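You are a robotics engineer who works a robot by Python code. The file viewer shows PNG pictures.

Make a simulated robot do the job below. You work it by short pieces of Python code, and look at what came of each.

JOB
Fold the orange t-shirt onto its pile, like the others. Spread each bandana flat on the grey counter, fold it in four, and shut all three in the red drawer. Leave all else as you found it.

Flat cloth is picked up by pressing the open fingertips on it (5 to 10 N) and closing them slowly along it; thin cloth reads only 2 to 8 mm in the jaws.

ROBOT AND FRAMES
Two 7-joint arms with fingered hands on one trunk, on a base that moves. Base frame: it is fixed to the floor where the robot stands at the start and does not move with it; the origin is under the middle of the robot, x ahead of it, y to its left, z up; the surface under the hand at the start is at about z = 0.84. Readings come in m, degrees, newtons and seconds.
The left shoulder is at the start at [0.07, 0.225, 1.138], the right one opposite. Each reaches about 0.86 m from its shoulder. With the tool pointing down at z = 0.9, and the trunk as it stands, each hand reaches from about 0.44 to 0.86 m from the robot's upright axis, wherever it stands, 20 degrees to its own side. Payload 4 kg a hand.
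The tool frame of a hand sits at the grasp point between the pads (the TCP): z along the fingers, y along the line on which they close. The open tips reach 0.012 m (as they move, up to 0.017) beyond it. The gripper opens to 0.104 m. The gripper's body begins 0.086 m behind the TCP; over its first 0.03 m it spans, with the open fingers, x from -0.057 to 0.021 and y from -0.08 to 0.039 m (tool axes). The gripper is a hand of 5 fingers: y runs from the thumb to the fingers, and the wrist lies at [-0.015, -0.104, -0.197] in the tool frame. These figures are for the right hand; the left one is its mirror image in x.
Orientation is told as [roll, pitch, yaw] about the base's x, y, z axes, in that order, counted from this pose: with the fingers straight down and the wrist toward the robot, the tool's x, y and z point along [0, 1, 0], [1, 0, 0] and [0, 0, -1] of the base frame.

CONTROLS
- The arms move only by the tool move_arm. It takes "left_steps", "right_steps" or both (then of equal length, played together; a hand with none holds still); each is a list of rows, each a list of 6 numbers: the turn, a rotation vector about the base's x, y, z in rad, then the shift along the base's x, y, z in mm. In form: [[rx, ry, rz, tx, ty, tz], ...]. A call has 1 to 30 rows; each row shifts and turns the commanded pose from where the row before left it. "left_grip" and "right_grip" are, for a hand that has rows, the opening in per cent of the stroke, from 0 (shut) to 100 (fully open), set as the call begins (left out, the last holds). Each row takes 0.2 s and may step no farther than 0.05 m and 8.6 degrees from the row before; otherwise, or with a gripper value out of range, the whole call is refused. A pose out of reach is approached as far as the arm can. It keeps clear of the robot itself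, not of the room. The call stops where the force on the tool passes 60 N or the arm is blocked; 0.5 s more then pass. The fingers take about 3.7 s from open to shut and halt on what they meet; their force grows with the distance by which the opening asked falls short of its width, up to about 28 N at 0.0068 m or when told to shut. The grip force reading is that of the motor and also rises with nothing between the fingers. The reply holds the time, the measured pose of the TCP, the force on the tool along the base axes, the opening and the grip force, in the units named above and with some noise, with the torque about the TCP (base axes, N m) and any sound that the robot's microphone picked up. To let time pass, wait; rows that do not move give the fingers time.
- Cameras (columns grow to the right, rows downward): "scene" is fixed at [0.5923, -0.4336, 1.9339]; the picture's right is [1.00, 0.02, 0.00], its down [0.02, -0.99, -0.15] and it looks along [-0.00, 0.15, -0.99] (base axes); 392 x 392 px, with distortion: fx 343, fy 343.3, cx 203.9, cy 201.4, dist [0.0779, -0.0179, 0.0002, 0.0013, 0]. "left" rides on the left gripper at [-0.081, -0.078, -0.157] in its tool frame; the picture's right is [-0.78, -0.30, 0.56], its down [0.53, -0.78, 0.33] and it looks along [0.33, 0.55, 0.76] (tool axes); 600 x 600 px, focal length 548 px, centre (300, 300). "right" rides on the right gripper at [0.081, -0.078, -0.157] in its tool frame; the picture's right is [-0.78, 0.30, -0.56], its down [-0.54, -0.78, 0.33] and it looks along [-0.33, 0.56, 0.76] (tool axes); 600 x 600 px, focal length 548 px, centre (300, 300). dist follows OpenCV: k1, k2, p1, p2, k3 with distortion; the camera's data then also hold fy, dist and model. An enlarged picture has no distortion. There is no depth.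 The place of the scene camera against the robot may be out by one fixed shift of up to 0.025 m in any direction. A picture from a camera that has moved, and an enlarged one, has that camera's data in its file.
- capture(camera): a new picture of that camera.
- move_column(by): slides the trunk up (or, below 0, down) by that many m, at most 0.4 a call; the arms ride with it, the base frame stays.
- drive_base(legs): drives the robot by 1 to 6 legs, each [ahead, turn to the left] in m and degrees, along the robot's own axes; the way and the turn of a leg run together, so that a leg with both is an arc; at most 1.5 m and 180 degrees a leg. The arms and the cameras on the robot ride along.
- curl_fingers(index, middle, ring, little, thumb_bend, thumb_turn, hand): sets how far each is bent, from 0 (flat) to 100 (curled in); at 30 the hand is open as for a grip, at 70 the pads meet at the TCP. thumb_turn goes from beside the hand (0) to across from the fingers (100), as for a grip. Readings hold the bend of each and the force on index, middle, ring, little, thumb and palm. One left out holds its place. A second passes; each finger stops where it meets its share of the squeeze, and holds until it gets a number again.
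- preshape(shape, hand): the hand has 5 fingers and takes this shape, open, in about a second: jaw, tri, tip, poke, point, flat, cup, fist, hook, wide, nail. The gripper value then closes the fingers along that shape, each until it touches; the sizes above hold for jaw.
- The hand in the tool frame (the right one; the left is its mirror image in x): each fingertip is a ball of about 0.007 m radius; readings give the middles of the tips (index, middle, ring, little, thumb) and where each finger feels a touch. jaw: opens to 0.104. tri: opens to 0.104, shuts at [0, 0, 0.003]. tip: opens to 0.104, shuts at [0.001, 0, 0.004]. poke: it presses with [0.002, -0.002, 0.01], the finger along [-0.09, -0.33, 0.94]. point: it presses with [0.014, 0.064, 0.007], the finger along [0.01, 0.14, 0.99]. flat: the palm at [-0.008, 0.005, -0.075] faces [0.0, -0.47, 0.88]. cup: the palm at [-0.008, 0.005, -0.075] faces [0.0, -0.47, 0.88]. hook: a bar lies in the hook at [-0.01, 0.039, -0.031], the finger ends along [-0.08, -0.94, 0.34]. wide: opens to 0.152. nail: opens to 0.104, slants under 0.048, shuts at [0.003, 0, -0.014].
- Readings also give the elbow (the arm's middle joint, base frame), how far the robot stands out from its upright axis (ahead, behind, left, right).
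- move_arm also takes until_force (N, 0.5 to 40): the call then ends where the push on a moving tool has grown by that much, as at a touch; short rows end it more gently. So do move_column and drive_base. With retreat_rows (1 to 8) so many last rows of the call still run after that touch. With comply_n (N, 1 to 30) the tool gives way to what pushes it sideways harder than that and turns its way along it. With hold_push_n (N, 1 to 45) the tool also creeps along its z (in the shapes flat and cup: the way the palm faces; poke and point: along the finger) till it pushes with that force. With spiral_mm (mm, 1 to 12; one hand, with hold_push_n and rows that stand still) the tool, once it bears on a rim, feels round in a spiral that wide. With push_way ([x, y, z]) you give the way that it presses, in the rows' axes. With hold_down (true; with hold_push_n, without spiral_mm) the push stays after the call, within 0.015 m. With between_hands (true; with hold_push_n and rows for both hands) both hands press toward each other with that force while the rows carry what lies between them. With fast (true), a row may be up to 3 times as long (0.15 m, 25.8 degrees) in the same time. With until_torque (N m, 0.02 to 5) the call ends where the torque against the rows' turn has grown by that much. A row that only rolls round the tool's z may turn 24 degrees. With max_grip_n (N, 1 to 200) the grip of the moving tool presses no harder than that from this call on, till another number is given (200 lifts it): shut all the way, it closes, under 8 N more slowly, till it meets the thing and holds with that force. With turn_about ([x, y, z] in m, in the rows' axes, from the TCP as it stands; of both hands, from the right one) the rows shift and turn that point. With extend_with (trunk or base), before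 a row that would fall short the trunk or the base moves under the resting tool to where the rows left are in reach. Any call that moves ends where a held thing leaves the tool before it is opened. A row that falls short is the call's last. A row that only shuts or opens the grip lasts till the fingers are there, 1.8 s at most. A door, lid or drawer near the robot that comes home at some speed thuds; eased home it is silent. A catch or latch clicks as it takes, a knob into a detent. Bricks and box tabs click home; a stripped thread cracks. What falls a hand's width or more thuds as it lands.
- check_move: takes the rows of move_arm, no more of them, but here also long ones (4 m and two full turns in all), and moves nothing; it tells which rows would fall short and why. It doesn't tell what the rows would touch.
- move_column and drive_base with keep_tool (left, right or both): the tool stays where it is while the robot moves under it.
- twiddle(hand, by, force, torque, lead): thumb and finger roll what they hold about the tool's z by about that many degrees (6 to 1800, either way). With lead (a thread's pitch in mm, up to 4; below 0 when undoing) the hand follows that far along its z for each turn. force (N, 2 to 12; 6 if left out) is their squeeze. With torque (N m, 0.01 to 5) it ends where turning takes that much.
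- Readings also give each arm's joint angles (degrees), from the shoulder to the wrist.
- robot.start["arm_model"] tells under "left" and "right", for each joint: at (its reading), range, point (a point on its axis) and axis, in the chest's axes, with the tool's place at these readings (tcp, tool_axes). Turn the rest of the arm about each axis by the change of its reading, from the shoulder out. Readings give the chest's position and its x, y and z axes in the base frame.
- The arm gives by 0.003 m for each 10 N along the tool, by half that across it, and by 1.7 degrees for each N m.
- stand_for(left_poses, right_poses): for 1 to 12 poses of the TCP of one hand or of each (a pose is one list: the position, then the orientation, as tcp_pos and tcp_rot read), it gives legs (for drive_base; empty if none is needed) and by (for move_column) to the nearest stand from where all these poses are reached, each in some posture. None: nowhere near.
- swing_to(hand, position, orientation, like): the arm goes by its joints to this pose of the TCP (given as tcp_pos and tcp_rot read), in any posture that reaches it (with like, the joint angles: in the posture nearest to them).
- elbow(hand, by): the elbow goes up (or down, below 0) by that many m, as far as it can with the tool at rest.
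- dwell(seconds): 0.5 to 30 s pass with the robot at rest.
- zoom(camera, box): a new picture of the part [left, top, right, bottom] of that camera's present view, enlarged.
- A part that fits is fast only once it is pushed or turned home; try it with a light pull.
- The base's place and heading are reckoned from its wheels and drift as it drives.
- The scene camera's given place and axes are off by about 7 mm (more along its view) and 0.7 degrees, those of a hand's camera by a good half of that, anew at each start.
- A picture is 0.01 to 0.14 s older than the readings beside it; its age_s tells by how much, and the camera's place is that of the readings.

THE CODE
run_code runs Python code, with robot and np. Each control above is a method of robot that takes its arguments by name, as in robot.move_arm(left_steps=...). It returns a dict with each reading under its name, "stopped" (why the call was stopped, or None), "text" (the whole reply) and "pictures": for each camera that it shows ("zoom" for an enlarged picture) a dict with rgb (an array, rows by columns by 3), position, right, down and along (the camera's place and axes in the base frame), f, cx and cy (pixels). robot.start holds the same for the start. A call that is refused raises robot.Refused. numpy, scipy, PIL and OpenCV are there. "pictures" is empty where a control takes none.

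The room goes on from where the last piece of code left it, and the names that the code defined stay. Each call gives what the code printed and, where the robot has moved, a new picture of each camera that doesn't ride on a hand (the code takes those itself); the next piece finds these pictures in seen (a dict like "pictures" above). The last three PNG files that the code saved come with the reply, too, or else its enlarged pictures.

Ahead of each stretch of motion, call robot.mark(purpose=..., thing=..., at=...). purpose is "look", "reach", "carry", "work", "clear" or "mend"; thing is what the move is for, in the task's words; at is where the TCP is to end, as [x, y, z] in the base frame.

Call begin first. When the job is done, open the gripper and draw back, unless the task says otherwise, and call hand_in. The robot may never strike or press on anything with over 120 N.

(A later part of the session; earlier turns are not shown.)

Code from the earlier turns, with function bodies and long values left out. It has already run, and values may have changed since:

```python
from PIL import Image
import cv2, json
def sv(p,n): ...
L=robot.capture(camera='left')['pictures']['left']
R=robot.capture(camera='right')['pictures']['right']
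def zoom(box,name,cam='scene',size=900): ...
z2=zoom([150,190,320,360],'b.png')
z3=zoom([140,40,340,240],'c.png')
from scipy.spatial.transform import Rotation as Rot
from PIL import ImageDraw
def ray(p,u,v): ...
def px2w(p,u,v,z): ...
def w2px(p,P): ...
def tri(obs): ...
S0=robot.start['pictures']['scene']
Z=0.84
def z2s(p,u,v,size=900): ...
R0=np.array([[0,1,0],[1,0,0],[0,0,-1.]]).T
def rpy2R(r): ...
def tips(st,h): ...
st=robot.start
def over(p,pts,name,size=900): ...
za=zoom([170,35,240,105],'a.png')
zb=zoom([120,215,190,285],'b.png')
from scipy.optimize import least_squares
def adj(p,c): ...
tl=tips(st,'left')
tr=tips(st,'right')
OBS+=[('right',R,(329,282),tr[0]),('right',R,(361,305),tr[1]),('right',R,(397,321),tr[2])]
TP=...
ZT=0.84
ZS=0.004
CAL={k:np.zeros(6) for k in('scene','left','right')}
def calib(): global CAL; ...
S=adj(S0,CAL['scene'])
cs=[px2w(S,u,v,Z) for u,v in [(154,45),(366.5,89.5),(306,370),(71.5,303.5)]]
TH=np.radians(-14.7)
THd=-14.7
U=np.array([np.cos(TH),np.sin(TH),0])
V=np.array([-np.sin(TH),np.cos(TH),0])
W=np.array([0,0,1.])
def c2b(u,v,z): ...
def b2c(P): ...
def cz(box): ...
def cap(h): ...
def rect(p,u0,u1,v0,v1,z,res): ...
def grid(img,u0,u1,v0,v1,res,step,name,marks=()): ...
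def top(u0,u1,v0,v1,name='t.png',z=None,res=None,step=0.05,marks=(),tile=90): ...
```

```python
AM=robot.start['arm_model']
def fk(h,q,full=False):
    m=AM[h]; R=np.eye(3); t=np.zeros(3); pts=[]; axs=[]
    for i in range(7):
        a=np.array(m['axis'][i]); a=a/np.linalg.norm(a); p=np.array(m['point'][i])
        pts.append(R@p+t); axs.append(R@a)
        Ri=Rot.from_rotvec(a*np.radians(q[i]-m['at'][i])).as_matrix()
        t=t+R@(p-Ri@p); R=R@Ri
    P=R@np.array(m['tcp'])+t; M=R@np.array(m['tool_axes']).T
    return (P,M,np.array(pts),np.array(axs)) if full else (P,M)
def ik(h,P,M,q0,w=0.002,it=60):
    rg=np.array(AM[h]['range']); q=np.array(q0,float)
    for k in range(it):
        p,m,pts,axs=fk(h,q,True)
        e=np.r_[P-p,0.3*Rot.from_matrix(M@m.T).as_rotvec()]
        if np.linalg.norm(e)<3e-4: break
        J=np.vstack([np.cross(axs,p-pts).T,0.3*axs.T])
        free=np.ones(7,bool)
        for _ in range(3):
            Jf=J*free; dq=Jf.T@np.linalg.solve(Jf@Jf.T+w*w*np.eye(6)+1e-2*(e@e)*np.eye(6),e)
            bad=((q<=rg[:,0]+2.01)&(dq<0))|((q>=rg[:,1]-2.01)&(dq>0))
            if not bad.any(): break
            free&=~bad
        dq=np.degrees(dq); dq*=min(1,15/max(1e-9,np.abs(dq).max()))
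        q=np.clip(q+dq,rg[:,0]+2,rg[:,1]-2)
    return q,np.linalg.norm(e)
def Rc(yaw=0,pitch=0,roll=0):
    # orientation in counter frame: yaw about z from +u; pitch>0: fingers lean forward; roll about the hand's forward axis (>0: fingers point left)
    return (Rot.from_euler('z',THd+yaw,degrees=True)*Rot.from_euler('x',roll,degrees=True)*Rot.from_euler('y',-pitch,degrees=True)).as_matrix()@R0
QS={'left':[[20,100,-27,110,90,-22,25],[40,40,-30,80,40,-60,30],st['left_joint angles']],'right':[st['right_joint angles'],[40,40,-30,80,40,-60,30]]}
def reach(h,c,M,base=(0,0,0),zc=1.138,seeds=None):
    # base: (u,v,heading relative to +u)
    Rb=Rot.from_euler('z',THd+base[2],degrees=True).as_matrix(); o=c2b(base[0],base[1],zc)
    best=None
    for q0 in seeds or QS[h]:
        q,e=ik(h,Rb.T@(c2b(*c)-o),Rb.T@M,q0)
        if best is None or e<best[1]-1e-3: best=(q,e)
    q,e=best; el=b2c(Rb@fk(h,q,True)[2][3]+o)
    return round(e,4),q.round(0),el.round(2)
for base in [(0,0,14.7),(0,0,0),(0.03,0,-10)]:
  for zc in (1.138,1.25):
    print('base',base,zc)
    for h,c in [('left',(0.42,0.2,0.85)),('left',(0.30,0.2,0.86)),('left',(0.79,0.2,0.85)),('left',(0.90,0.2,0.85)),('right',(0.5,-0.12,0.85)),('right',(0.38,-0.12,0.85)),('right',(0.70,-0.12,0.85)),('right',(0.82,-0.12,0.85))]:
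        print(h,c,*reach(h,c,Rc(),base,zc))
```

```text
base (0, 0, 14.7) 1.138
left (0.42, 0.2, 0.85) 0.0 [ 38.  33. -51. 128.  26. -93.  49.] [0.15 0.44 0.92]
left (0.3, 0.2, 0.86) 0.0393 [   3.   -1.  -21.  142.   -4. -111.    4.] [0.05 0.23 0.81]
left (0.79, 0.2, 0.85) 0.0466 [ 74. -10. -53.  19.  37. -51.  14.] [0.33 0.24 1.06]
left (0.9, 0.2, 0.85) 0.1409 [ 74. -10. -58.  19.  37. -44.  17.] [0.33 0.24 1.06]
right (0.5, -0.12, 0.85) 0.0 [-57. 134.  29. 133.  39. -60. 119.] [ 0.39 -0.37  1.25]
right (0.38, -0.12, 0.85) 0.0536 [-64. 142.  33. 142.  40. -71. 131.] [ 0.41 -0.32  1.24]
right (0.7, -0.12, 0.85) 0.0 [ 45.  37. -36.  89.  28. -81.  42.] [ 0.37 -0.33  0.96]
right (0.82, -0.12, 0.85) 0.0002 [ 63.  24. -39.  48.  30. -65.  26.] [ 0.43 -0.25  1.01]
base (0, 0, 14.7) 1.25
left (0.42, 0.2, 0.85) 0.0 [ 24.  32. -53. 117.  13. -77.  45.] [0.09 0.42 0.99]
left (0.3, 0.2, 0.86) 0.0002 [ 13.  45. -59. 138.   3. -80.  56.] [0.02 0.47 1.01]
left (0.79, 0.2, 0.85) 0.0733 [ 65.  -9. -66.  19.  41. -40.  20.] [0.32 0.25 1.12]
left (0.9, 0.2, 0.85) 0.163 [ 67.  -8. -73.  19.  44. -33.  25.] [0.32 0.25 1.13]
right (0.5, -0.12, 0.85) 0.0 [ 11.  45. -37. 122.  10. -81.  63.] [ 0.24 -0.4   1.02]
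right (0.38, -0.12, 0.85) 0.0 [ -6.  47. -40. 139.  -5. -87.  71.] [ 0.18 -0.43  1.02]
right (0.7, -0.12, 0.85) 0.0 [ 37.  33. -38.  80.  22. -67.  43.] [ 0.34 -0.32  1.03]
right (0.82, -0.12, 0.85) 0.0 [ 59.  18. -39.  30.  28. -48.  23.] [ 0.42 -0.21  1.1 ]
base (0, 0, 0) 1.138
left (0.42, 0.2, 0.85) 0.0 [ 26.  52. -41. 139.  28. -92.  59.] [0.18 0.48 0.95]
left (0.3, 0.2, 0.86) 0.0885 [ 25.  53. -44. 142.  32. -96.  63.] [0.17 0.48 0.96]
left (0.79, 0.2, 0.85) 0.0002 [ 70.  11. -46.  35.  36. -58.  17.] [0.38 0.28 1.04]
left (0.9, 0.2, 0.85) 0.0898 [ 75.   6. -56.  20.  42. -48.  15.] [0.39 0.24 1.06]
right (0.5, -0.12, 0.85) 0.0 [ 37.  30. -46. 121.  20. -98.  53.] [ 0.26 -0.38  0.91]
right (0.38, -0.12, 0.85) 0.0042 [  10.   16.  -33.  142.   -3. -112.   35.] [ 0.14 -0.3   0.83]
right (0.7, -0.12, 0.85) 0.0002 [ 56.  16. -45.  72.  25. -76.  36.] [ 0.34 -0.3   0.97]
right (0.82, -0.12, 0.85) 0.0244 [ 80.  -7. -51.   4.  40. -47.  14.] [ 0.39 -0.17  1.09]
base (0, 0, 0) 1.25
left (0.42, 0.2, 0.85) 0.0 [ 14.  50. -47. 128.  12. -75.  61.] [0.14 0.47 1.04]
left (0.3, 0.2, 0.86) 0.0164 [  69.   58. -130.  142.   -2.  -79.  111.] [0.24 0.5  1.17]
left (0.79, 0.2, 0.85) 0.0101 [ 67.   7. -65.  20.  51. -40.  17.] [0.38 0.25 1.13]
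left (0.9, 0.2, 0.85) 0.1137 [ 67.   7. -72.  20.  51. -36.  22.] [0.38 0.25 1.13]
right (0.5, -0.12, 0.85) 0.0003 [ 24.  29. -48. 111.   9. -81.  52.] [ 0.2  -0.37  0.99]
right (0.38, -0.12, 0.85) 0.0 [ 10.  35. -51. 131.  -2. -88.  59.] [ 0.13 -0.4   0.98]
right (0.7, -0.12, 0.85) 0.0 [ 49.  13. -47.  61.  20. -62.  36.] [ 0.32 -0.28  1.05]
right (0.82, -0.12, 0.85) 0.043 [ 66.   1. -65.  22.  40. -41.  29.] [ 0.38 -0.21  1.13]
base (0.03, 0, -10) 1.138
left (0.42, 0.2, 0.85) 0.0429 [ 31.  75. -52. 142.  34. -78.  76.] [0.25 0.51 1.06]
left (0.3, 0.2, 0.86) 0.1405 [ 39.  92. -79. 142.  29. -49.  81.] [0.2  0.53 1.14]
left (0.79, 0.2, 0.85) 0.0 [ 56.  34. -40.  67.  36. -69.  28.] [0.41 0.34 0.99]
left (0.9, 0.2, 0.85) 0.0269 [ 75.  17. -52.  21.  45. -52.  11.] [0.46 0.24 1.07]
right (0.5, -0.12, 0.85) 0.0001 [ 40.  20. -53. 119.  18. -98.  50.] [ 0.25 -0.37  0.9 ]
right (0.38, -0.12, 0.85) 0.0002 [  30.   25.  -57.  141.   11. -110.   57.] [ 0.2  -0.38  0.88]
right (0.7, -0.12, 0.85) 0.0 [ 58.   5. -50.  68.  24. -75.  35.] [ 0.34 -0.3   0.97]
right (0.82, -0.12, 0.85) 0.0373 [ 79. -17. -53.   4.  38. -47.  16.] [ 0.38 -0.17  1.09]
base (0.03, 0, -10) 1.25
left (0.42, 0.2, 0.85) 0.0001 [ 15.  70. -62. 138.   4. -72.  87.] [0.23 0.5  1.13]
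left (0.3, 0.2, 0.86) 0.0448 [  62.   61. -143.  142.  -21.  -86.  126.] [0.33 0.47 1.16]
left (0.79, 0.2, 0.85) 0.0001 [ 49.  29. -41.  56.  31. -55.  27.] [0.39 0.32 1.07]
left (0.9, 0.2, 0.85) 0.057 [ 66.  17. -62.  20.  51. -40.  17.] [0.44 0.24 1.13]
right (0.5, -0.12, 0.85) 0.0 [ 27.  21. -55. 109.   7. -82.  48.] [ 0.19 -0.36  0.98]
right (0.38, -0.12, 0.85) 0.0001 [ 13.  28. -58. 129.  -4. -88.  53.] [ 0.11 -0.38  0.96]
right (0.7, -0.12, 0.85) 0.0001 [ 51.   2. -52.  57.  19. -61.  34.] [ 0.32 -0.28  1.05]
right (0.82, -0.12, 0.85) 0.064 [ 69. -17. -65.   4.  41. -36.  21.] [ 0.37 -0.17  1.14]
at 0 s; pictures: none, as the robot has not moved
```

```python
S=adj(S0,CAL['scene'])
def hit_u(p,uv,u):
    o,d=ray(p,*uv); o=b2c(o); d=b2c(d); return o+d*(u-o[0])/d[0]
def hit_v(p,uv,v):
    o,d=ray(p,*uv); o=b2c(o); d=b2c(d); return o+d*(v-o[1])/d[1]
for uv in [(324.5,79),(377,0)]: print('back edge',hit_u(S,uv,1.06).round(3))
for v in (0.7,0.8,0.9):
    print(v,[hit_v(S,uv,v).round(3) for uv in [(227,0),(223,55)]])
ST=dict(robot.start)
def show(r,hs=('left','right')):
    global ST
    for k,v in r.items():
        if k not in('pictures',): ST[k]=v
    if r.get('stopped'): print('STOPPED:',r['stopped'])
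    for h in hs:
        print(h[0].upper(),'c',b2c(ST[h+'_tcp_pos']).round(4),'rot',ST[h+'_tcp_rot'],'F',ST[h+'_ft_force'],'op',ST[h+'_opening'],'gf',ST[h+'_grip_force'],'ff',ST[h+'_finger forces'],'elb',b2c(ST[h+'_elbow']).round(2))
    known=set(robot.start.keys())
    extra=[l for l in r['text'].split('\n') if l.split(':')[0] not in known]
    print('t',ST['clock'],'chest z',ST['chest position'][2],extra)
    return r
def pose(h): return b2c(ST[h+'_tcp_pos']), rpy2R(ST[h+'_tcp_rot'])
def base():
    x,y,hd=ST['robot x, y, heading']; c=b2c([x,y,0]); return round(c[0],4),round(c[1],4),round(hd-THd,2)
from scipy.interpolate import PchipInterpolator
def plan(wps,step=0.035,dang=7.0,ease=True,nmin=1):
    # wps: {hand:[(c,M or None),...]} same length; smooth through the points
    hs=list(wps); n=len(wps[hs[0]]); Pn={};Rn={}
    for h in hs:
        c,M=pose(h); Pn[h]=[c];Rn[h]=[M]
        for w in wps[h]:
            Pn[h].append(np.array(w[0],float) if w[0] is not None else Pn[h][-1]); Rn[h].append(w[1] if w[1] is not None else Rn[h][-1])
    ang=lambda A,B: np.degrees(np.linalg.norm(Rot.from_matrix(B@A.T).as_rotvec()))
    d=[max(1e-3,max(max(np.linalg.norm(Pn[h][i+1]-Pn[h][i])/step,ang(Rn[h][i],Rn[h][i+1])/dang) for h in hs)) for i in range(n)]
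    T=np.r_[0,np.cumsum(d)]
    from scipy.spatial.transform import Slerp
    N=max(nmin,int(np.ceil(T[-1]))+(2 if ease and T[-1]>2 else 0))
    while True:
        w=np.ones(N)
        if ease and N>=5: w[0]=w[-1]=0.35; w[1]=w[-2]=0.75
        ts=np.r_[0,np.cumsum(w)]/w.sum()*T[-1]; ts[-1]=T[-1]; ts=np.clip(ts,0,T[-1]); out={}; ok=True
        for h in hs:
            P=PchipInterpolator(T,np.array(Pn[h]))(ts); Rs=Slerp(T,Rot.from_matrix(np.array(Rn[h])))(ts)
            rows=[list((Rs[i+1]*Rs[i].inv()).as_rotvec())+list(c2b(*(P[i+1]-P[i]))*1000) for i in range(N)]
            a=np.array(rows)
            if np.linalg.norm(a[:,3:],axis=1).max()>49.5 or np.degrees(np.linalg.norm(a[:,:3],axis=1).max())>8.5: ok=False
            out[h+'_steps']=[[float(x) for x in r] for r in rows]
        if ok: return out
        N+=1
def chk(rows):
    n=len(next(iter(rows.values())))
    if n>30:
        k=int(np.ceil(n/30)); r2={}
        for key,v in rows.items():
            r2[key]=[]
            for i in range(0,n,k):
                Rr=Rot.identity(); t=np.zeros(3)
                for r in v[i:i+k]: Rr=Rot.from_rotvec(r[:3])*Rr; t+=r[3:]
                r2[key].append([float(x) for x in list(Rr.as_rotvec())+list(t)])
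        rows=r2
    return robot.check_move(**rows)['text']
def run(rows,quiet=False,**kw):
    n=len(next(iter(rows.values()))); k=int(np.ceil(n/30)); m=int(np.ceil(n/k))
    for i in range(0,n,m):
        r=robot.move_arm(**{key:v[i:i+m] for key,v in rows.items()},**kw)
        ST.update({a:b for a,b in r.items() if a!='pictures'})
        if r['stopped']: break
    return r if quiet else show(r,[key.split('_')[0] for key in rows])
def go(left=None,right=None,step=0.035,dang=7.0,ease=True,nmin=1,dry=False,**kw):
    w={}
    if left: w['left']=left
    if right: w['right']=right
    rows=plan(w,step,dang,ease,nmin)
    if dry: print(len(next(iter(rows.values()))),'rows',chk(rows)); return rows
    return run(rows,**kw)
def mark(p,t,c): robot.mark(purpose=p,thing=t,at=[float(x) for x in c2b(*c)])
Z6=[0,0,0,0,0,0]
go(left=[((0.433,0.215,0.88),Rc())],right=[((0.516,-0.115,0.88),Rc())],dry=True);
```

```text
back edge [1.06  0.776 0.182]
back edge [1.06  0.798 0.731]
0.7 [array([0.506, 0.7  , 0.687]), array([0.509, 0.7  , 0.309])]
0.8 [array([0.488, 0.8  , 0.558]), array([0.491, 0.8  , 0.141])]
0.9 [array([0.47 , 0.9  , 0.429]), array([ 0.474,  0.9  , -0.027])]
9 rows every row is in reach
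left fingertips at the last pose, as now bent (base frame): [[0.528, 0.078, 0.877], [0.533, 0.094, 0.876], [0.538, 0.11, 0.88], [0.539, 0.125, 0.899], [0.416, 0.113, 0.878]]
right fingertips at the last pose, as now bent (base frame): [[0.527, -0.251, 0.877], [0.524, -0.268, 0.876], [0.52, -0.284, 0.88], [0.514, -0.298, 0.899], [0.413, -0.227, 0.878]]
at 0 s; pictures: scene
```

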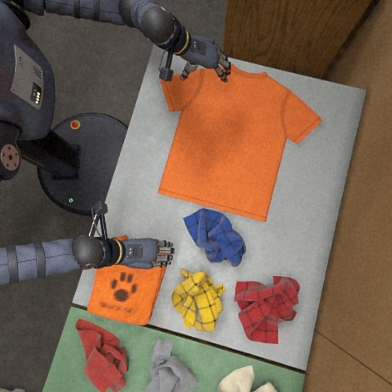

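```python
mark('reach','orange t-shirt',(0.433,0.215,0.875))
show(robot.drive_base(legs=[[-0.04,-14.9]])); print(base())
go(left=[((0.433,0.215,0.875),Rc())],right=[((0.516,-0.115,0.875),Rc())],dry=True);
```

```text
L c [0.5415 0.0323 1.0429] rot [0.0, 0.1, -14.6] F [0.1, 1.7, 0.3] op 0.1037 gf 0.0 ff [0.0, 0.0, 0.0, 0.0, 0.0, 0.0] elb [0.34 0.25 1.02]
R c [ 0.391  -0.4381  0.9908] rot [0.1, 0.0, -14.6] F [0.8, -0.3, -0.3] op 0.1037 gf 0.2 ff [0.1, 0.0, 0.0, 0.0, 0.0, 0.0] elb [ 0.02 -0.49  1.34]
t 1.9 chest z 1.1378 []
(np.float64(-0.0403), np.float64(-0.0057), 0.1)
13 rows every row is in reach
left fingertips at the last pose, as now bent (base frame): [[0.528, 0.077, 0.873], [0.533, 0.094, 0.872], [0.538, 0.11, 0.876], [0.539, 0.125, 0.895], [0.416, 0.113, 0.873]]
right fingertips at the last pose, as now bent (base frame): [[0.527, -0.251, 0.873], [0.523, -0.267, 0.872], [0.519, -0.284, 0.876], [0.513, -0.298, 0.895], [0.412, -0.227, 0.873]]
at 2 s; pictures: scene
```

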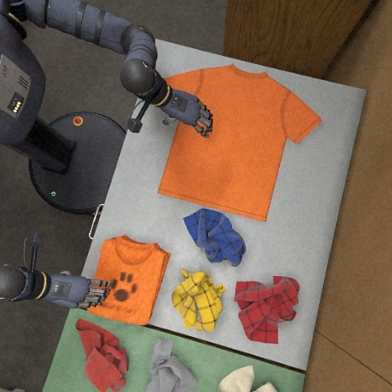

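```python
_=zoom([80,225,185,330],'a.png')
_=zoom([70,190,130,250],'b.png',size=600)
R1=cap('right'); sv(R1,'r.png'); Sp=cz([80,225,185,330])
```

```text
at 2 s; pictures: a.png, b.png, r.png
```

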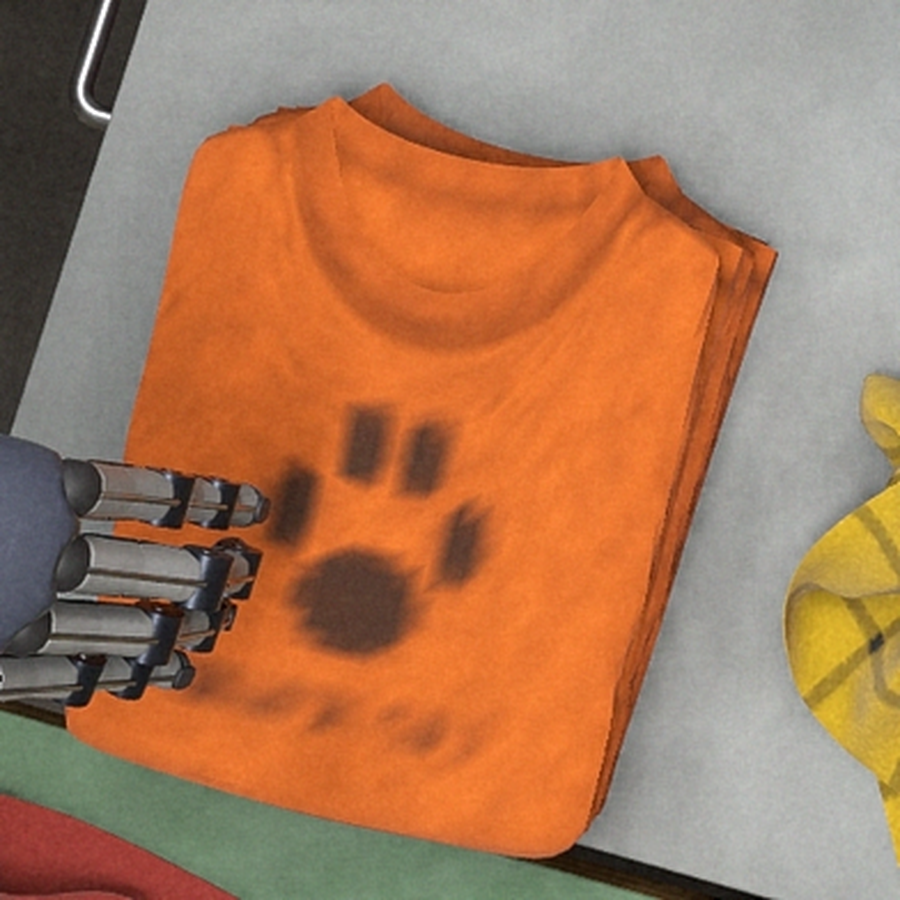

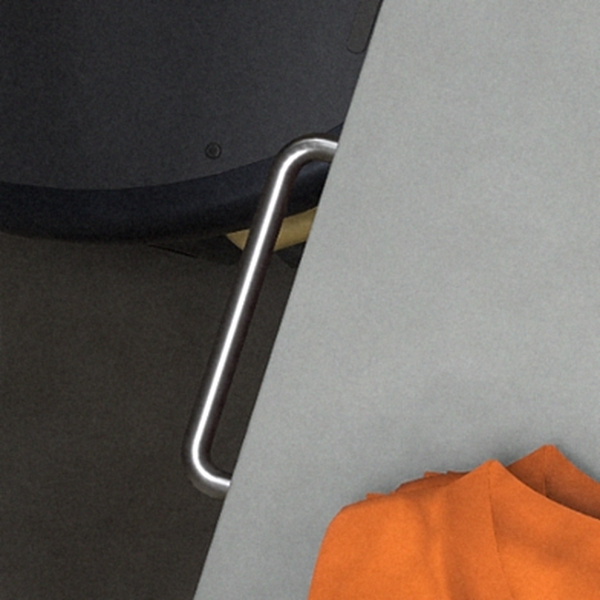

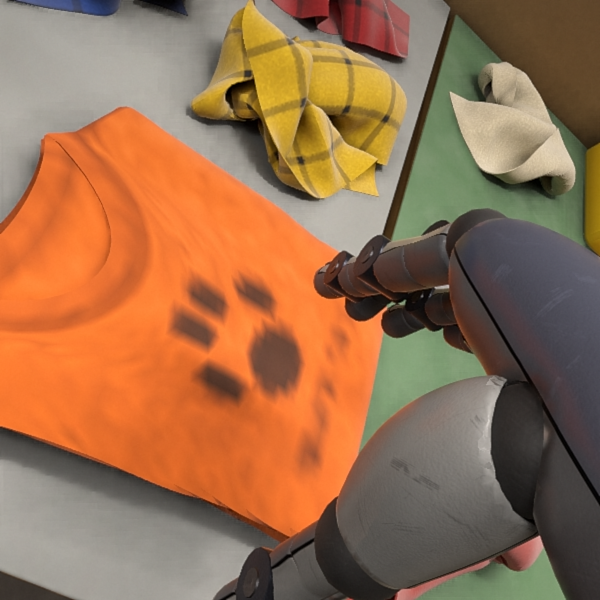

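```python
for a,b in [((355,602),(275,360)),((620,158),(47,135)),((365,444),(192,329)),((462,543),(255,293))]:
    X,e=tri([(Sp,*z2s(Sp,*a)),(R1,*b)]); print(b2c(X).round(4),np.round(e,4))
ZP=b2c(X)[2]
for a in [(200,145),(336,97),(620,158),(718,250),(585,850),(66,725),(150,330),(670,470),(320,815)]:
    print(a,b2c(px2w(Sp,*z2s(Sp,*a),ZP)).round(3))
go(left=[((0.47,0.17,0.97),Rc()),((0.433,0.215,0.875),Rc())],right=[((0.49,-0.2,0.96),Rc()),((0.516,-0.115,0.875),Rc())],left_grip=40,right_grip=40)
L=cap('left');R=cap('right'); sv(L,'l.png'); sv(R,'r.png')
mk=[b2c(p) for h in('left','right') for p in tips(ST,h)]
_=top(0.25,0.7,-0.25,0.4,marks=mk)
```

```text
[ 0.4674 -0.4715  0.8765] [0.0019 0.0019]
[ 0.5129 -0.2981  0.8726] [0.0012 0.0012]
[ 0.455  -0.4176  0.8788] [0.0021 0.0021]
[ 0.4983 -0.442   0.8787] [0.0017 0.0017]
(200, 145) [ 0.366 -0.334  0.879]
(336, 97) [ 0.409 -0.305  0.879]
(620, 158) [ 0.514 -0.299  0.879]
(718, 250) [ 0.557 -0.322  0.879]
(585, 850) [ 0.569 -0.533  0.879]
(66, 725) [ 0.381 -0.54   0.879]
(150, 330) [ 0.369 -0.401  0.879]
(670, 470) [ 0.562 -0.4    0.879]
(320, 815) [ 0.476 -0.545  0.879]
L c [0.432  0.2154 0.8755] rot [0.0, 0.0, -14.6] F [0.1, 0.0, -0.2] op 0.0415 gf 0.0 ff [0.0, 0.0, 0.1, 0.1, 0.1, 0.1] elb [0.17 0.48 0.99]
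R c [ 0.5153 -0.1151  0.8749] rot [0.0, 0.1, -14.6] F [-0.7, 1.0, 1.0] op 0.0422 gf 0.0 ff [0.1, 0.0, 0.1, 0.0, 0.1, 0.0] elb [ 0.27 -0.38  0.97]
t 6.0 chest z 1.1373 ["left joints allow a turn about the tool's z of: [230.0, -100.0]", "right joints allow a turn about the tool's z of: [120.0, -210.0]"]
top: u=0.700-row*0.00065, v=0.400-col*0.00065
at 6 s; pictures: scene, l.png, r.png, t.png
```

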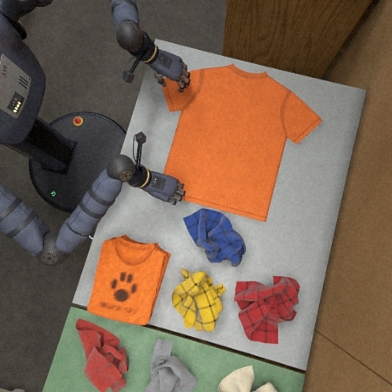

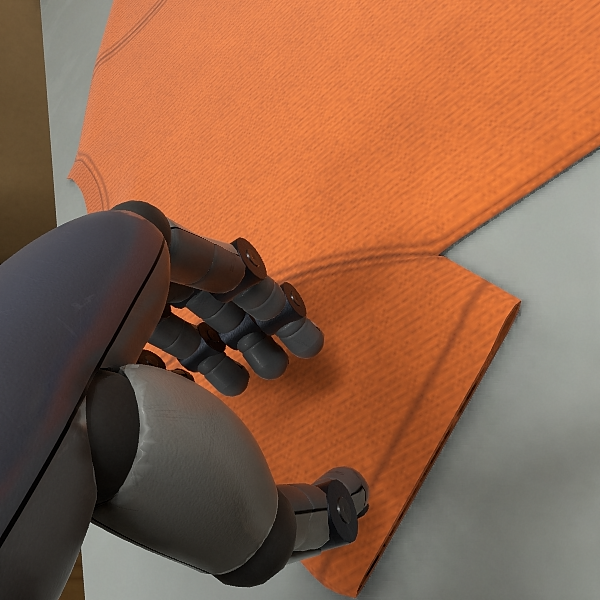

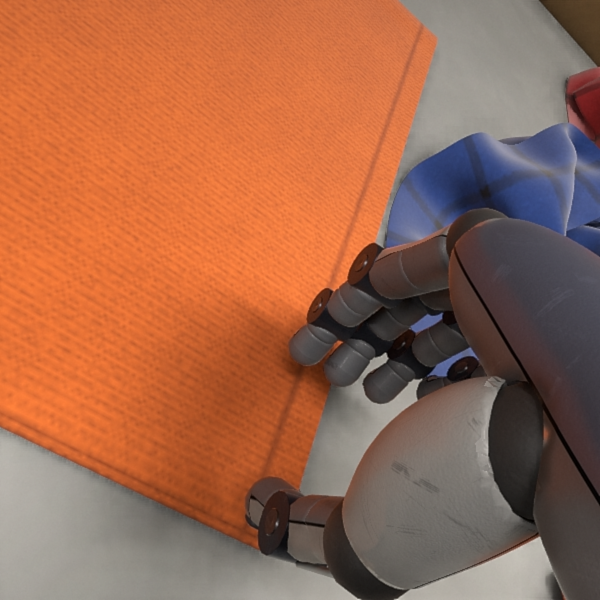

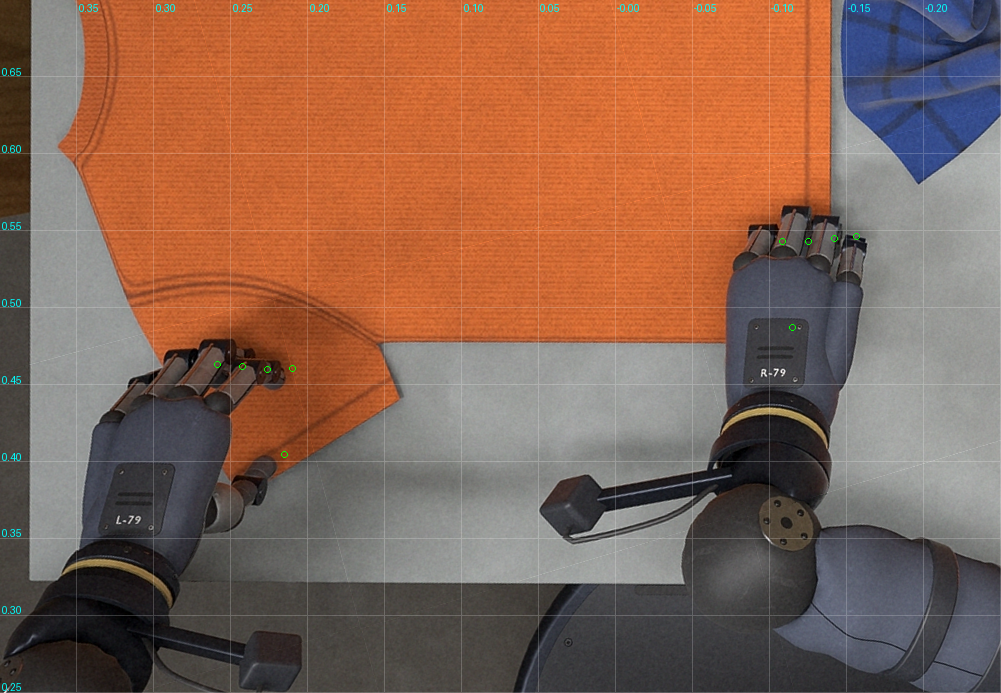

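```python
def cw(p,u,v,z=None): return b2c(px2w(p,u,v,Z+0.003 if z is None else z)).round(4)
print(cw(L,357,597),cw(L,521,301),cw(L,441,255)); print(cw(R,0,427),cw(R,255,545),cw(R,301,490),cw(R,437,40))
print([b2c(p).round(4) for h in('left','right') for p in tips(ST,h)])
```

```text
[0.3773 0.2385 0.843 ] [0.4413 0.1392 0.843 ] [0.4752 0.1546 0.843 ]
[ 0.4769 -0.0354  0.843 ] [ 0.4781 -0.1299  0.843 ] [ 0.5035 -0.1415  0.843 ] [ 0.8465 -0.1402  0.843 ]
[array([0.4606, 0.2099, 0.8711]), array([0.4596, 0.2261, 0.8727]), array([0.4615, 0.2423, 0.8749]), array([0.4629, 0.2584, 0.8881]), array([0.4044, 0.2153, 0.8721]), array([ 0.5433, -0.1089,  0.8712]), array([ 0.5429, -0.1258,  0.8709]), array([ 0.5449, -0.1423,  0.8743]), array([ 0.5463, -0.157 ,  0.8864]), array([ 0.4871, -0.1151,  0.8717])]
at 6 s; pictures: none, as the robot has not moved
```

```python
r=go(left=[((0.432,0.215,0.848),Rc())],right=[((0.515,-0.115,0.848),Rc())],step=0.007,ease=False,until_force=5)
print(r['text'])
```

```text
STOPPED: stopped in row 4 (left hand): the force on the tool changed by as much as was asked; the commanded pose now lies on the row's line, as far along as the tool got
L c [0.4333 0.2143 0.8536] rot [0.0, -0.1, -14.6] F [1.8, 0.3, 1.2] op 0.0425 gf 0.1 ff [0.0, 0.0, 0.1, 0.1, 0.1, 0.0] elb [0.16 0.48 0.99]
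R c [ 0.5149 -0.1148  0.8537] rot [0.1, -0.1, -14.7] F [-0.6, -0.9, 1.3] op 0.0422 gf 0.2 ff [0.0, 0.0, 0.0, 0.0, 0.0, 0.0] elb [ 0.26 -0.39  0.96]
t 7.8 chest z 1.1369 ["left joints allow a turn about the tool's z of: [230.0, -100.0]", "right joints allow a turn about the tool's z of: [110.0, -210.0]", "stopped in row 4 (left hand): the force on the tool changed by as much as was asked; the commanded pose now lies on the row's line, as far along as the tool got"]
clock: 7.8
left_tcp_pos: [0.4735, 0.0973, 0.8536]
left_tcp_rot: [0.0, -0.1, -14.6]
left_ft_force: [1.8, 0.3, 1.2]
left_wrist_torque: [0.13, 0.22, -0.03]
left_opening: 0.0425
left_grip_force: 0.1
left_shape: jaw
left_bend: [54.0, 54.0, 54.0, 54.0, 53.0, 100.0]
left_finger forces: [0.0, 0.0, 0.1, 0.1, 0.1, 0.0]
left_fingertips: [[-0.0055, 0.0286, 0.0044], [0.0107, 0.0276, 0.0028], [0.0269, 0.0296, 0.0006], [0.043, 0.031, -0.0126], [0.0002, -0.0287, 0.0028]]
left_joint angles: [37.2, 55.3, -47.0, 129.1, 34.4, -83.9, 57.9]
left_elbow: [0.278, 0.426, 0.986]
right_tcp_pos: [0.4689, -0.2417, 0.8537]
right_tcp_rot: [0.1, -0.1, -14.7]
right_ft_force: [-0.6, -0.9, 1.3]
right_wrist_torque: [0.19, -0.07, 0.03]
right_opening: 0.0422
right_grip_force: 0.2
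right_shape: jaw
right_bend: [54.0, 54.0, 54.0, 54.0, 53.0, 100.0]
right_finger forces: [0.0, 0.0, 0.0, 0.0, 0.0, 0.0]
right_fingertips: [[0.0058, 0.0268, 0.004], [-0.0107, 0.0276, 0.004], [-0.0272, 0.0296, 0.0005], [-0.0419, 0.0309, -0.0116], [0.0001, -0.0282, 0.0032]]
right_joint angles: [50.4, 31.2, -56.6, 109.4, 28.1, -89.9, 57.7]
right_elbow: [0.155, -0.441, 0.96]
left joints allow a turn about the tool's z of: [230.0, -100.0]
right joints allow a turn about the tool's z of: [110.0, -210.0]
trunk travel left (down, up): [-0.632, 0.308]
robot x, y, heading: [-0.0403, 0.0047, -14.6]
stands out: [0.62, 0.27, 0.56, 0.46]
chest position: [-0.0408, 0.0048, 1.1369]
chest axes: [[0.9674, -0.2533, 0.0004], [0.2533, 0.9674, 0.0], [-0.0004, 0.0001, 1.0]]
stopped in row 4 (left hand): the force on the tool changed by as much as was asked; the commanded pose now lies on the row's line, as far along as the tool got
at 8 s; pictures: scene
```

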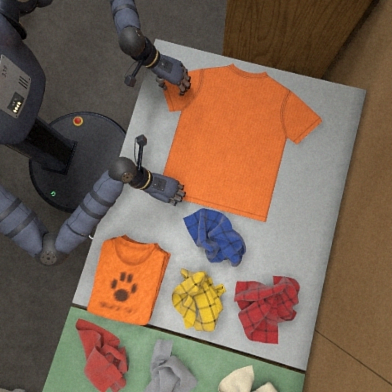

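```python
show(robot.move_arm(left_steps=[Z6]*3,right_steps=[Z6]*3,hold_push_n=7))
show(robot.move_arm(left_steps=[Z6]*8,right_steps=[Z6]*8,hold_push_n=7,left_grip=0,right_grip=0))
L=cap('left');R=cap('right')
def both(name='h.png'):
    global L,R
    L=cap('left');R=cap('right'); Image.fromarray(np.hstack([L['rgb'],R['rgb']])).save(name)
both()
```

```text
L c [0.4322 0.2145 0.8532] rot [0.0, -0.1, -14.6] F [2.2, -0.1, 7.6] op 0.0403 gf 0.0 ff [0.1, 0.0, 0.1, 0.0, 0.0, 0.1] elb [0.16 0.48 0.99]
R c [ 0.515  -0.1148  0.8533] rot [0.2, -0.4, -14.6] F [-0.4, -1.2, 7.7] op 0.0396 gf 0.1 ff [0.1, 0.1, 0.0, 0.0, 0.1, 0.1] elb [ 0.26 -0.39  0.96]
t 8.9 chest z 1.1371 ['left_mean force: [2.24, 0.08, 5.36]', 'right_mean force: [-0.85, -1.14, 5.27]', "left joints allow a turn about the tool's z of: [230.0, -40.0]", "right joints allow a turn about the tool's z of: [40.0, -210.0]"]
L c [0.4321 0.2151 0.8534] rot [0.0, -0.2, -14.6] F [1.8, 0.5, 7.2] op 0.0 gf 28.5 ff [0.0, 0.1, 0.0, 0.0, 0.0, 0.0] elb [0.16 0.48 0.99]
R c [ 0.5147 -0.1149  0.8538] rot [0.2, -0.2, -14.7] F [0.0, -1.9, 6.1] op 0.0 gf 27.9 ff [0.1, 0.0, 0.0, 0.0, 0.1, 0.0] elb [ 0.26 -0.39  0.96]
t 12.7 chest z 1.137 ['left_mean force: [1.69, 0.58, 6.73]', 'right_mean force: [-0.63, -1.9, 6.67]', "left joints allow a turn about the tool's z of: [230.0, -40.0]", "right joints allow a turn about the tool's z of: [40.0, -210.0]"]
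at 13 s; pictures: scene, h.png
```

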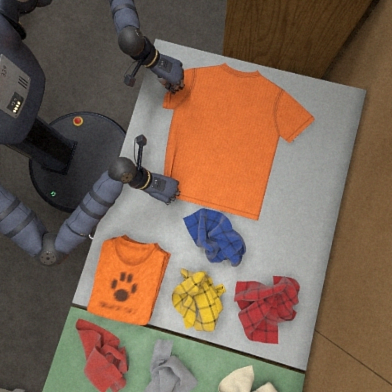

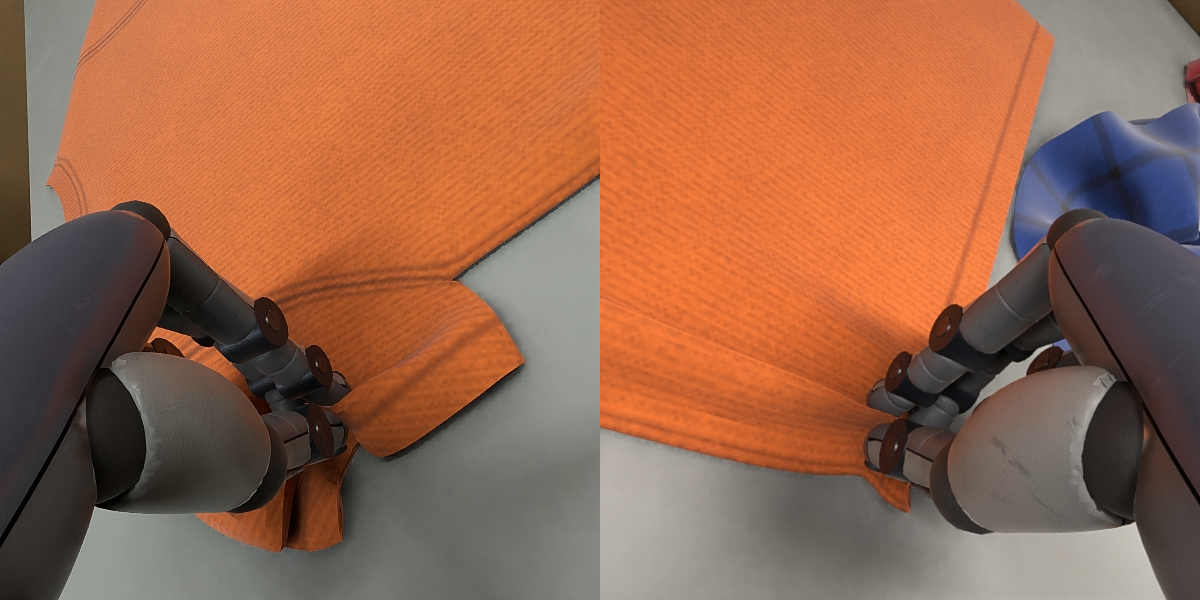

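```python
mark('work','orange t-shirt',(0.432,0.215,0.885))
go(left=[((0.425,0.215,0.885),Rc())],right=[((0.508,-0.115,0.885),Rc())],step=0.011,ease=False)
both()
_=top(0.25,1.0,-0.25,0.4)
```

```text
L c [0.4256 0.215  0.881 ] rot [0.0, 0.0, -14.6] F [1.5, 0.7, -1.1] op 0.0 gf 27.7 ff [0.0, 0.1, 0.0, 0.0, 0.0, 0.0] elb [0.17 0.48 1.  ]
R c [ 0.5083 -0.1153  0.8819] rot [0.1, 0.0, -14.7] F [1.8, -0.4, -0.4] op 0.0 gf 28.4 ff [0.0, 0.0, 0.0, 0.0, 0.1, 0.0] elb [ 0.27 -0.39  0.97]
t 14.0 chest z 1.137 ["left joints allow a turn about the tool's z of: [230.0, -100.0]", "right joints allow a turn about the tool's z of: [110.0, -220.0]"]
top: u=1.000-row*0.00075, v=0.400-col*0.00075
at 16 s; pictures: scene, h.png, t.png
```

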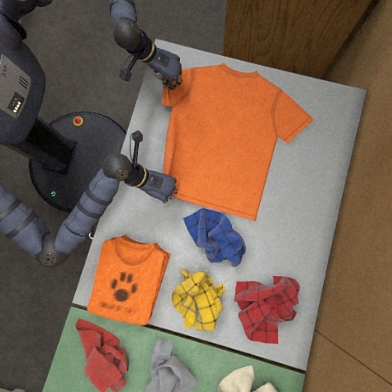

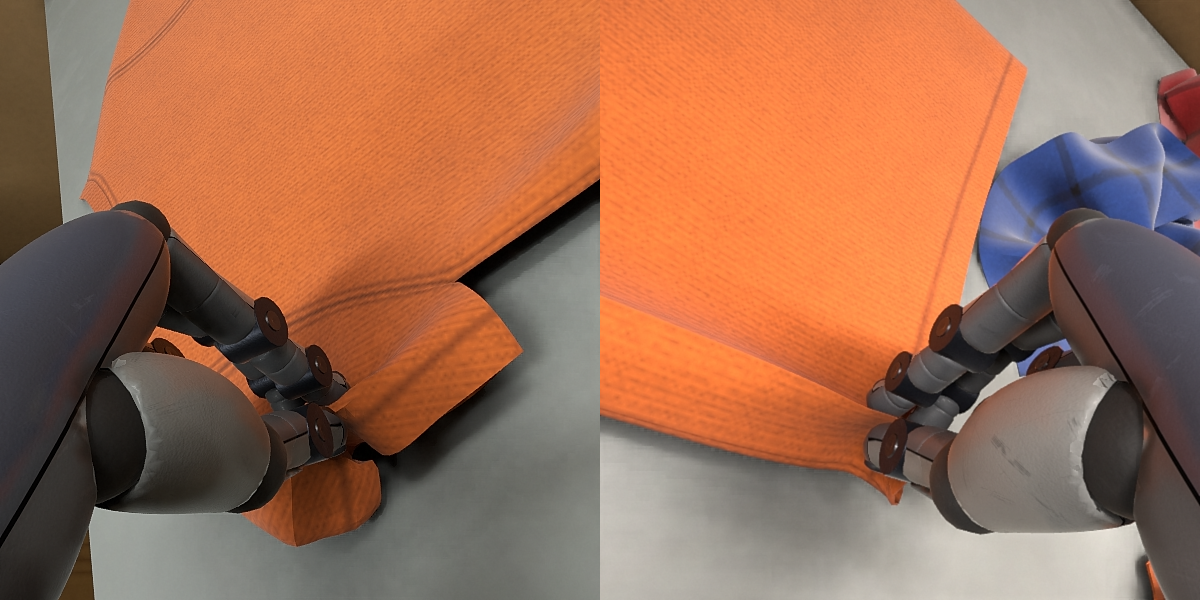

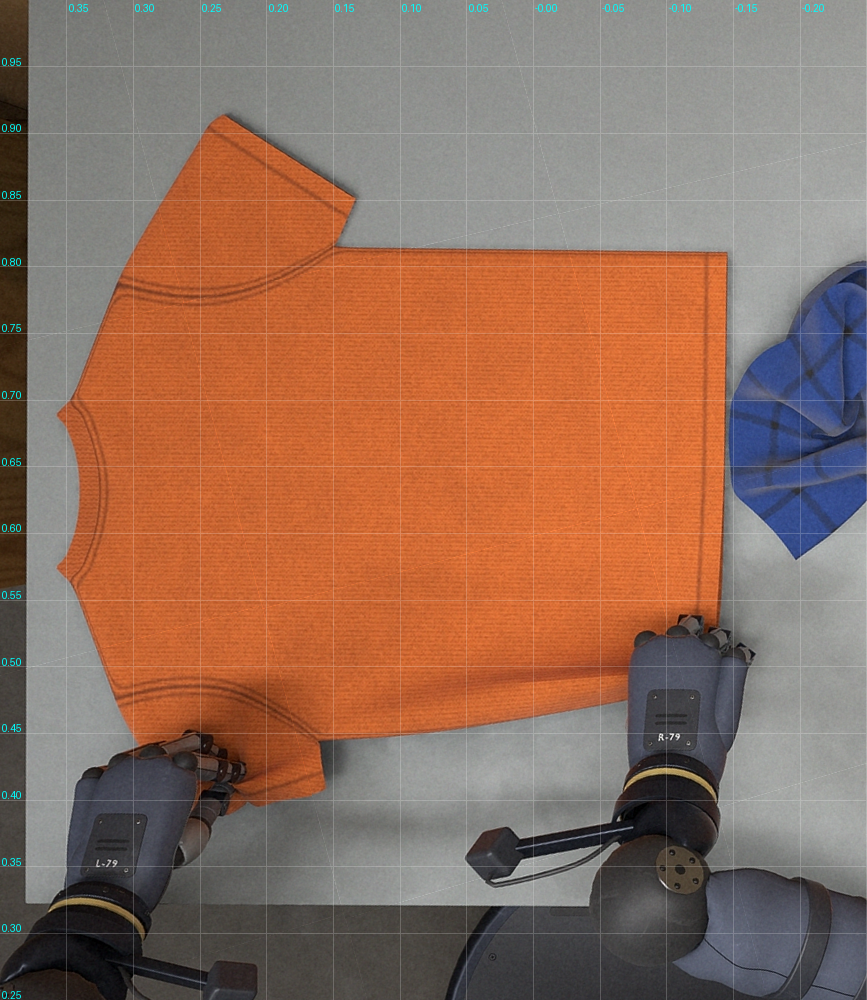

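```python
mark('work','orange t-shirt',(0.265,0.215,0.881))
show(robot.drive_base(legs=[[-0.16,0]])); print(base())
both()
_=top(0.15,0.9,-0.25,0.4)
```

```text
L c [0.2668 0.2163 0.8809] rot [0.0, 0.1, -14.5] F [0.2, 0.3, -1.8] op 0.0 gf 28.1 ff [0.0, 0.1, 0.1, 0.0, 0.0, 0.0] elb [0.01 0.49 1.  ]
R c [ 0.35   -0.1134  0.8812] rot [-0.4, 0.2, -14.6] F [-0.3, 1.3, 0.0] op 0.0 gf 27.8 ff [0.0, 0.0, 0.0, 0.0, 0.0, 0.0] elb [ 0.11 -0.38  0.97]
t 18.0 chest z 1.137 []
(np.float64(-0.2009), np.float64(-0.0042), 0.3)
top: u=0.900-row*0.00075, v=0.400-col*0.00075
at 20 s; pictures: scene, h.png, t.png
```

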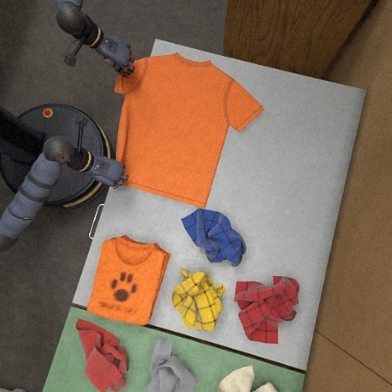

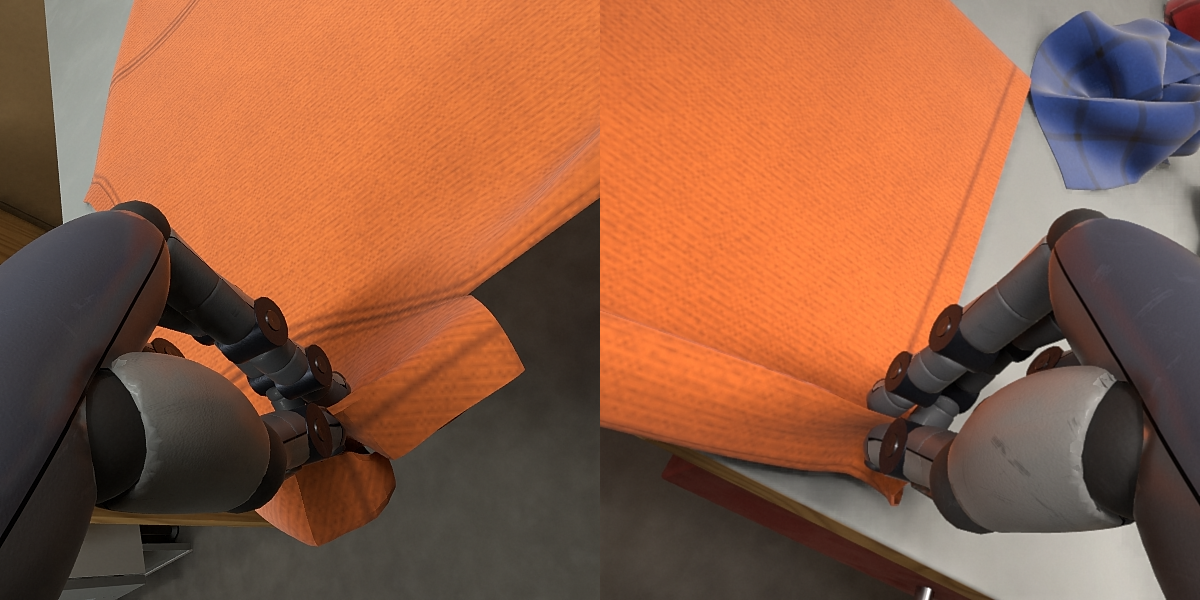

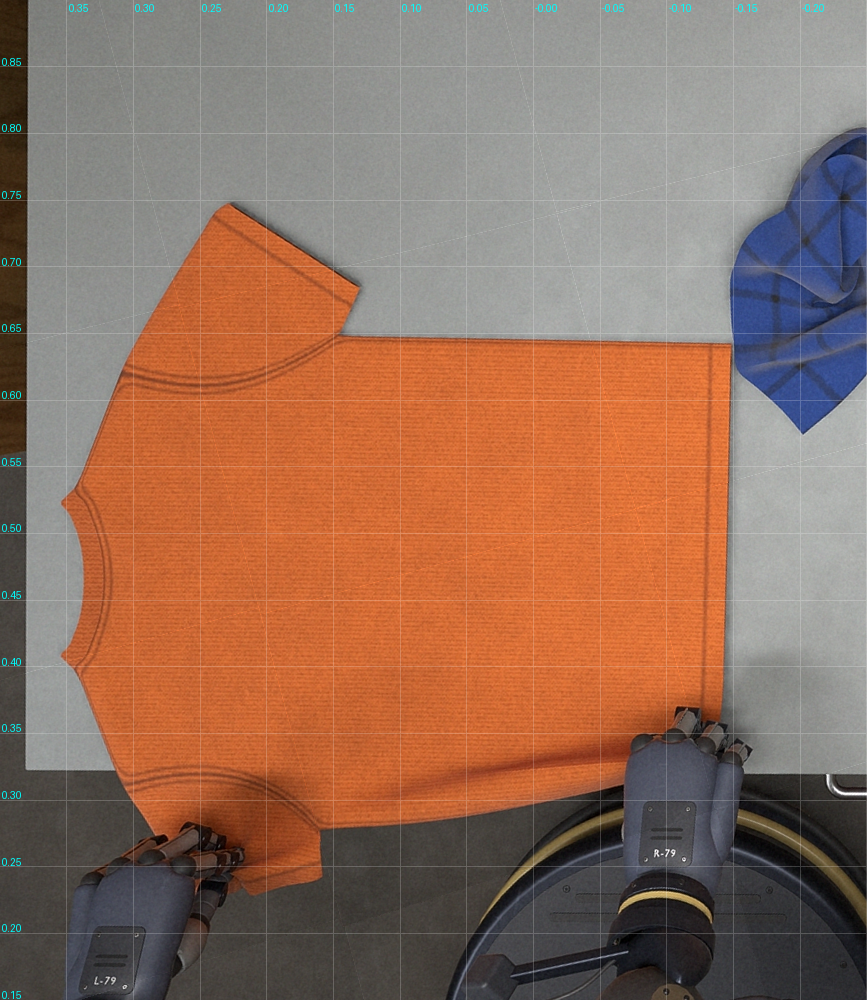

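```python
print(cw(R,431,77),cw(R,466,189,0.842),'scene: 0.642,-0.149 ; 0.574,-0.203')
print(cw(L,85,205),'scene 0.408,0.355')
b=base()
for zc in (1.137,1.25,1.33):
  for p in (-30,-45,-60,-75):
    print(zc,p,'R',*reach('right',(0.40,-0.113,0.875),Rc(0,p),b,zc,[ST['right_joint angles']]),'  L',*reach('left',(0.48,0.215,0.875),Rc(0,p),b,zc,[ST['left_joint angles']]))
```

```text
[ 0.6487 -0.1465  0.843 ] [ 0.5759 -0.1995  0.842 ] scene: 0.642,-0.149 ; 0.574,-0.203
[0.5187 0.3579 0.843 ] scene 0.408,0.355
1.137 -30 R 0.0 [  66.   17.  -53.   70.   52. -102.   39.] [ 0.17 -0.31  1.02]   L 0.0 [ 76.  14. -53.  36.  53. -90.  14.] [0.18 0.29 1.07]
1.137 -45 R 0.0 [  72.    9.  -54.   45.   58. -106.   29.] [ 0.19 -0.26  1.05]   L 0.0405 [ 81.   8. -57.  19.  56. -99.   7.] [0.19 0.25 1.1 ]
1.137 -60 R 0.024 [  83.   -7.  -58.    4.   60. -107.   11.] [ 0.19 -0.17  1.11]   L 0.0883 [  81.    9.  -61.   19.   58. -110.    7.] [0.19 0.26 1.1 ]
1.137 -75 R 0.0727 [  82.   -5.  -61.    4.   64. -111.   11.] [ 0.19 -0.18  1.1 ]   L 0.1259 [  81.    9.  -63.   19.   62. -113.    8.] [0.19 0.26 1.09]
1.25 -30 R 0.0 [ 58.  16. -56.  62.  48. -89.  36.] [ 0.15 -0.3   1.09]   L 0.0001 [ 71.   7. -54.  17.  52. -75.   7.] [0.18 0.25 1.16]
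1.25 -45 R 0.0 [ 66.   4. -57.  33.  55. -93.  23.] [ 0.18 -0.24  1.13]   L 0.0565 [ 72.   8. -58.  19.  54. -89.   7.] [0.18 0.25 1.16]
1.25 -60 R 0.0366 [  69.    1.  -58.   22.   58. -101.   18.] [ 0.18 -0.21  1.14]   L 0.1026 [  72.    9.  -60.   19.   56. -100.    7.] [0.18 0.25 1.16]
1.25 -75 R 0.0792 [  68.    2.  -58.   22.   62. -109.   19.] [ 0.18 -0.22  1.13]   L 0.1453 [  72.    9.  -62.   19.   59. -109.    8.] [0.18 0.26 1.16]
1.33 -30 R 0.0001 [ 54.  12. -59.  51.  45. -78.  33.] [ 0.14 -0.28  1.15]   L 0.025 [ 64.   8. -58.  19.  53. -68.   9.] [0.17 0.25 1.2 ]
1.33 -45 R 0.0099 [ 62.   0. -59.  22.  53. -82.  19.] [ 0.17 -0.21  1.19]   L 0.0762 [ 65.   8. -59.  19.  53. -82.   8.] [0.17 0.25 1.2 ]
1.33 -60 R 0.0563 [ 62.   1. -59.  22.  57. -92.  18.] [ 0.17 -0.22  1.19]   L 0.12 [ 66.   8. -60.  19.  55. -92.   8.] [0.17 0.25 1.2 ]
1.33 -75 R 0.1004 [  62.    2.  -58.   22.   60. -101.   18.] [ 0.17 -0.22  1.18]   L 0.1633 [  66.    9.  -61.   19.   58. -101.    8.] [0.17 0.26 1.21]
at 20 s; pictures: none, as the robot has not moved
```

```python
mark('work','orange t-shirt',(0.45,0.213,0.878))
wl=[((0.305,0.216,0.93),Rc(0,-4)),((0.37,0.215,0.955),Rc(0,-14)),((0.43,0.214,0.925),Rc(0,-26)),((0.452,0.213,0.878),Rc(0,-35))]
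wr=[((0.365,-0.113,0.905),Rc(0,-6)),((0.39,-0.114,0.915),Rc(0,-20)),((0.40,-0.115,0.898),Rc(0,-35)),((0.392,-0.115,0.876),Rc(0,-45))]
rows=go(left=wl,right=wr,step=0.018,dang=4,dry=True)
```

```text
16 rows every row is in reach
left fingertips at the last pose, as now bent (base frame): [[0.489, 0.084, 0.872], [0.493, 0.097, 0.872], [0.497, 0.118, 0.878], [0.509, 0.131, 0.888], [0.483, 0.094, 0.879]]
right fingertips at the last pose, as now bent (base frame): [[0.351, -0.205, 0.869], [0.347, -0.221, 0.871], [0.342, -0.236, 0.876], [0.348, -0.255, 0.884], [0.341, -0.208, 0.88]]
at 20 s; pictures: scene
```

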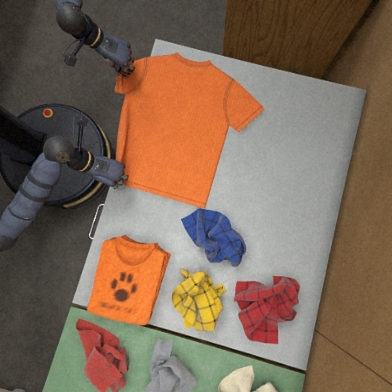

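```python
run(rows); both(); _=top(0.2,0.85,-0.25,0.4)
```

```text
L c [0.4513 0.213  0.8783] rot [0.0, 34.9, -14.5] F [1.2, -0.1, 0.5] op 0.0 gf 27.9 ff [0.0, 0.1, 0.0, 0.1, 0.0, 0.1] elb [0.18 0.31 1.06]
R c [ 0.3913 -0.1147  0.8761] rot [-0.4, 44.8, -14.9] F [2.2, -0.9, -0.2] op 0.0 gf 27.6 ff [0.0, 0.1, 0.0, 0.1, 0.0, 0.0] elb [ 0.19 -0.28  1.05]
t 26.7 chest z 1.1371 ["left joints allow a turn about the tool's z of: [30.0, -50.0]", "right joints allow a turn about the tool's z of: [50.0, -60.0]"]
top: u=0.850-row*0.00065, v=0.400-col*0.00065
at 28 s; pictures: scene, h.png, t.png
```

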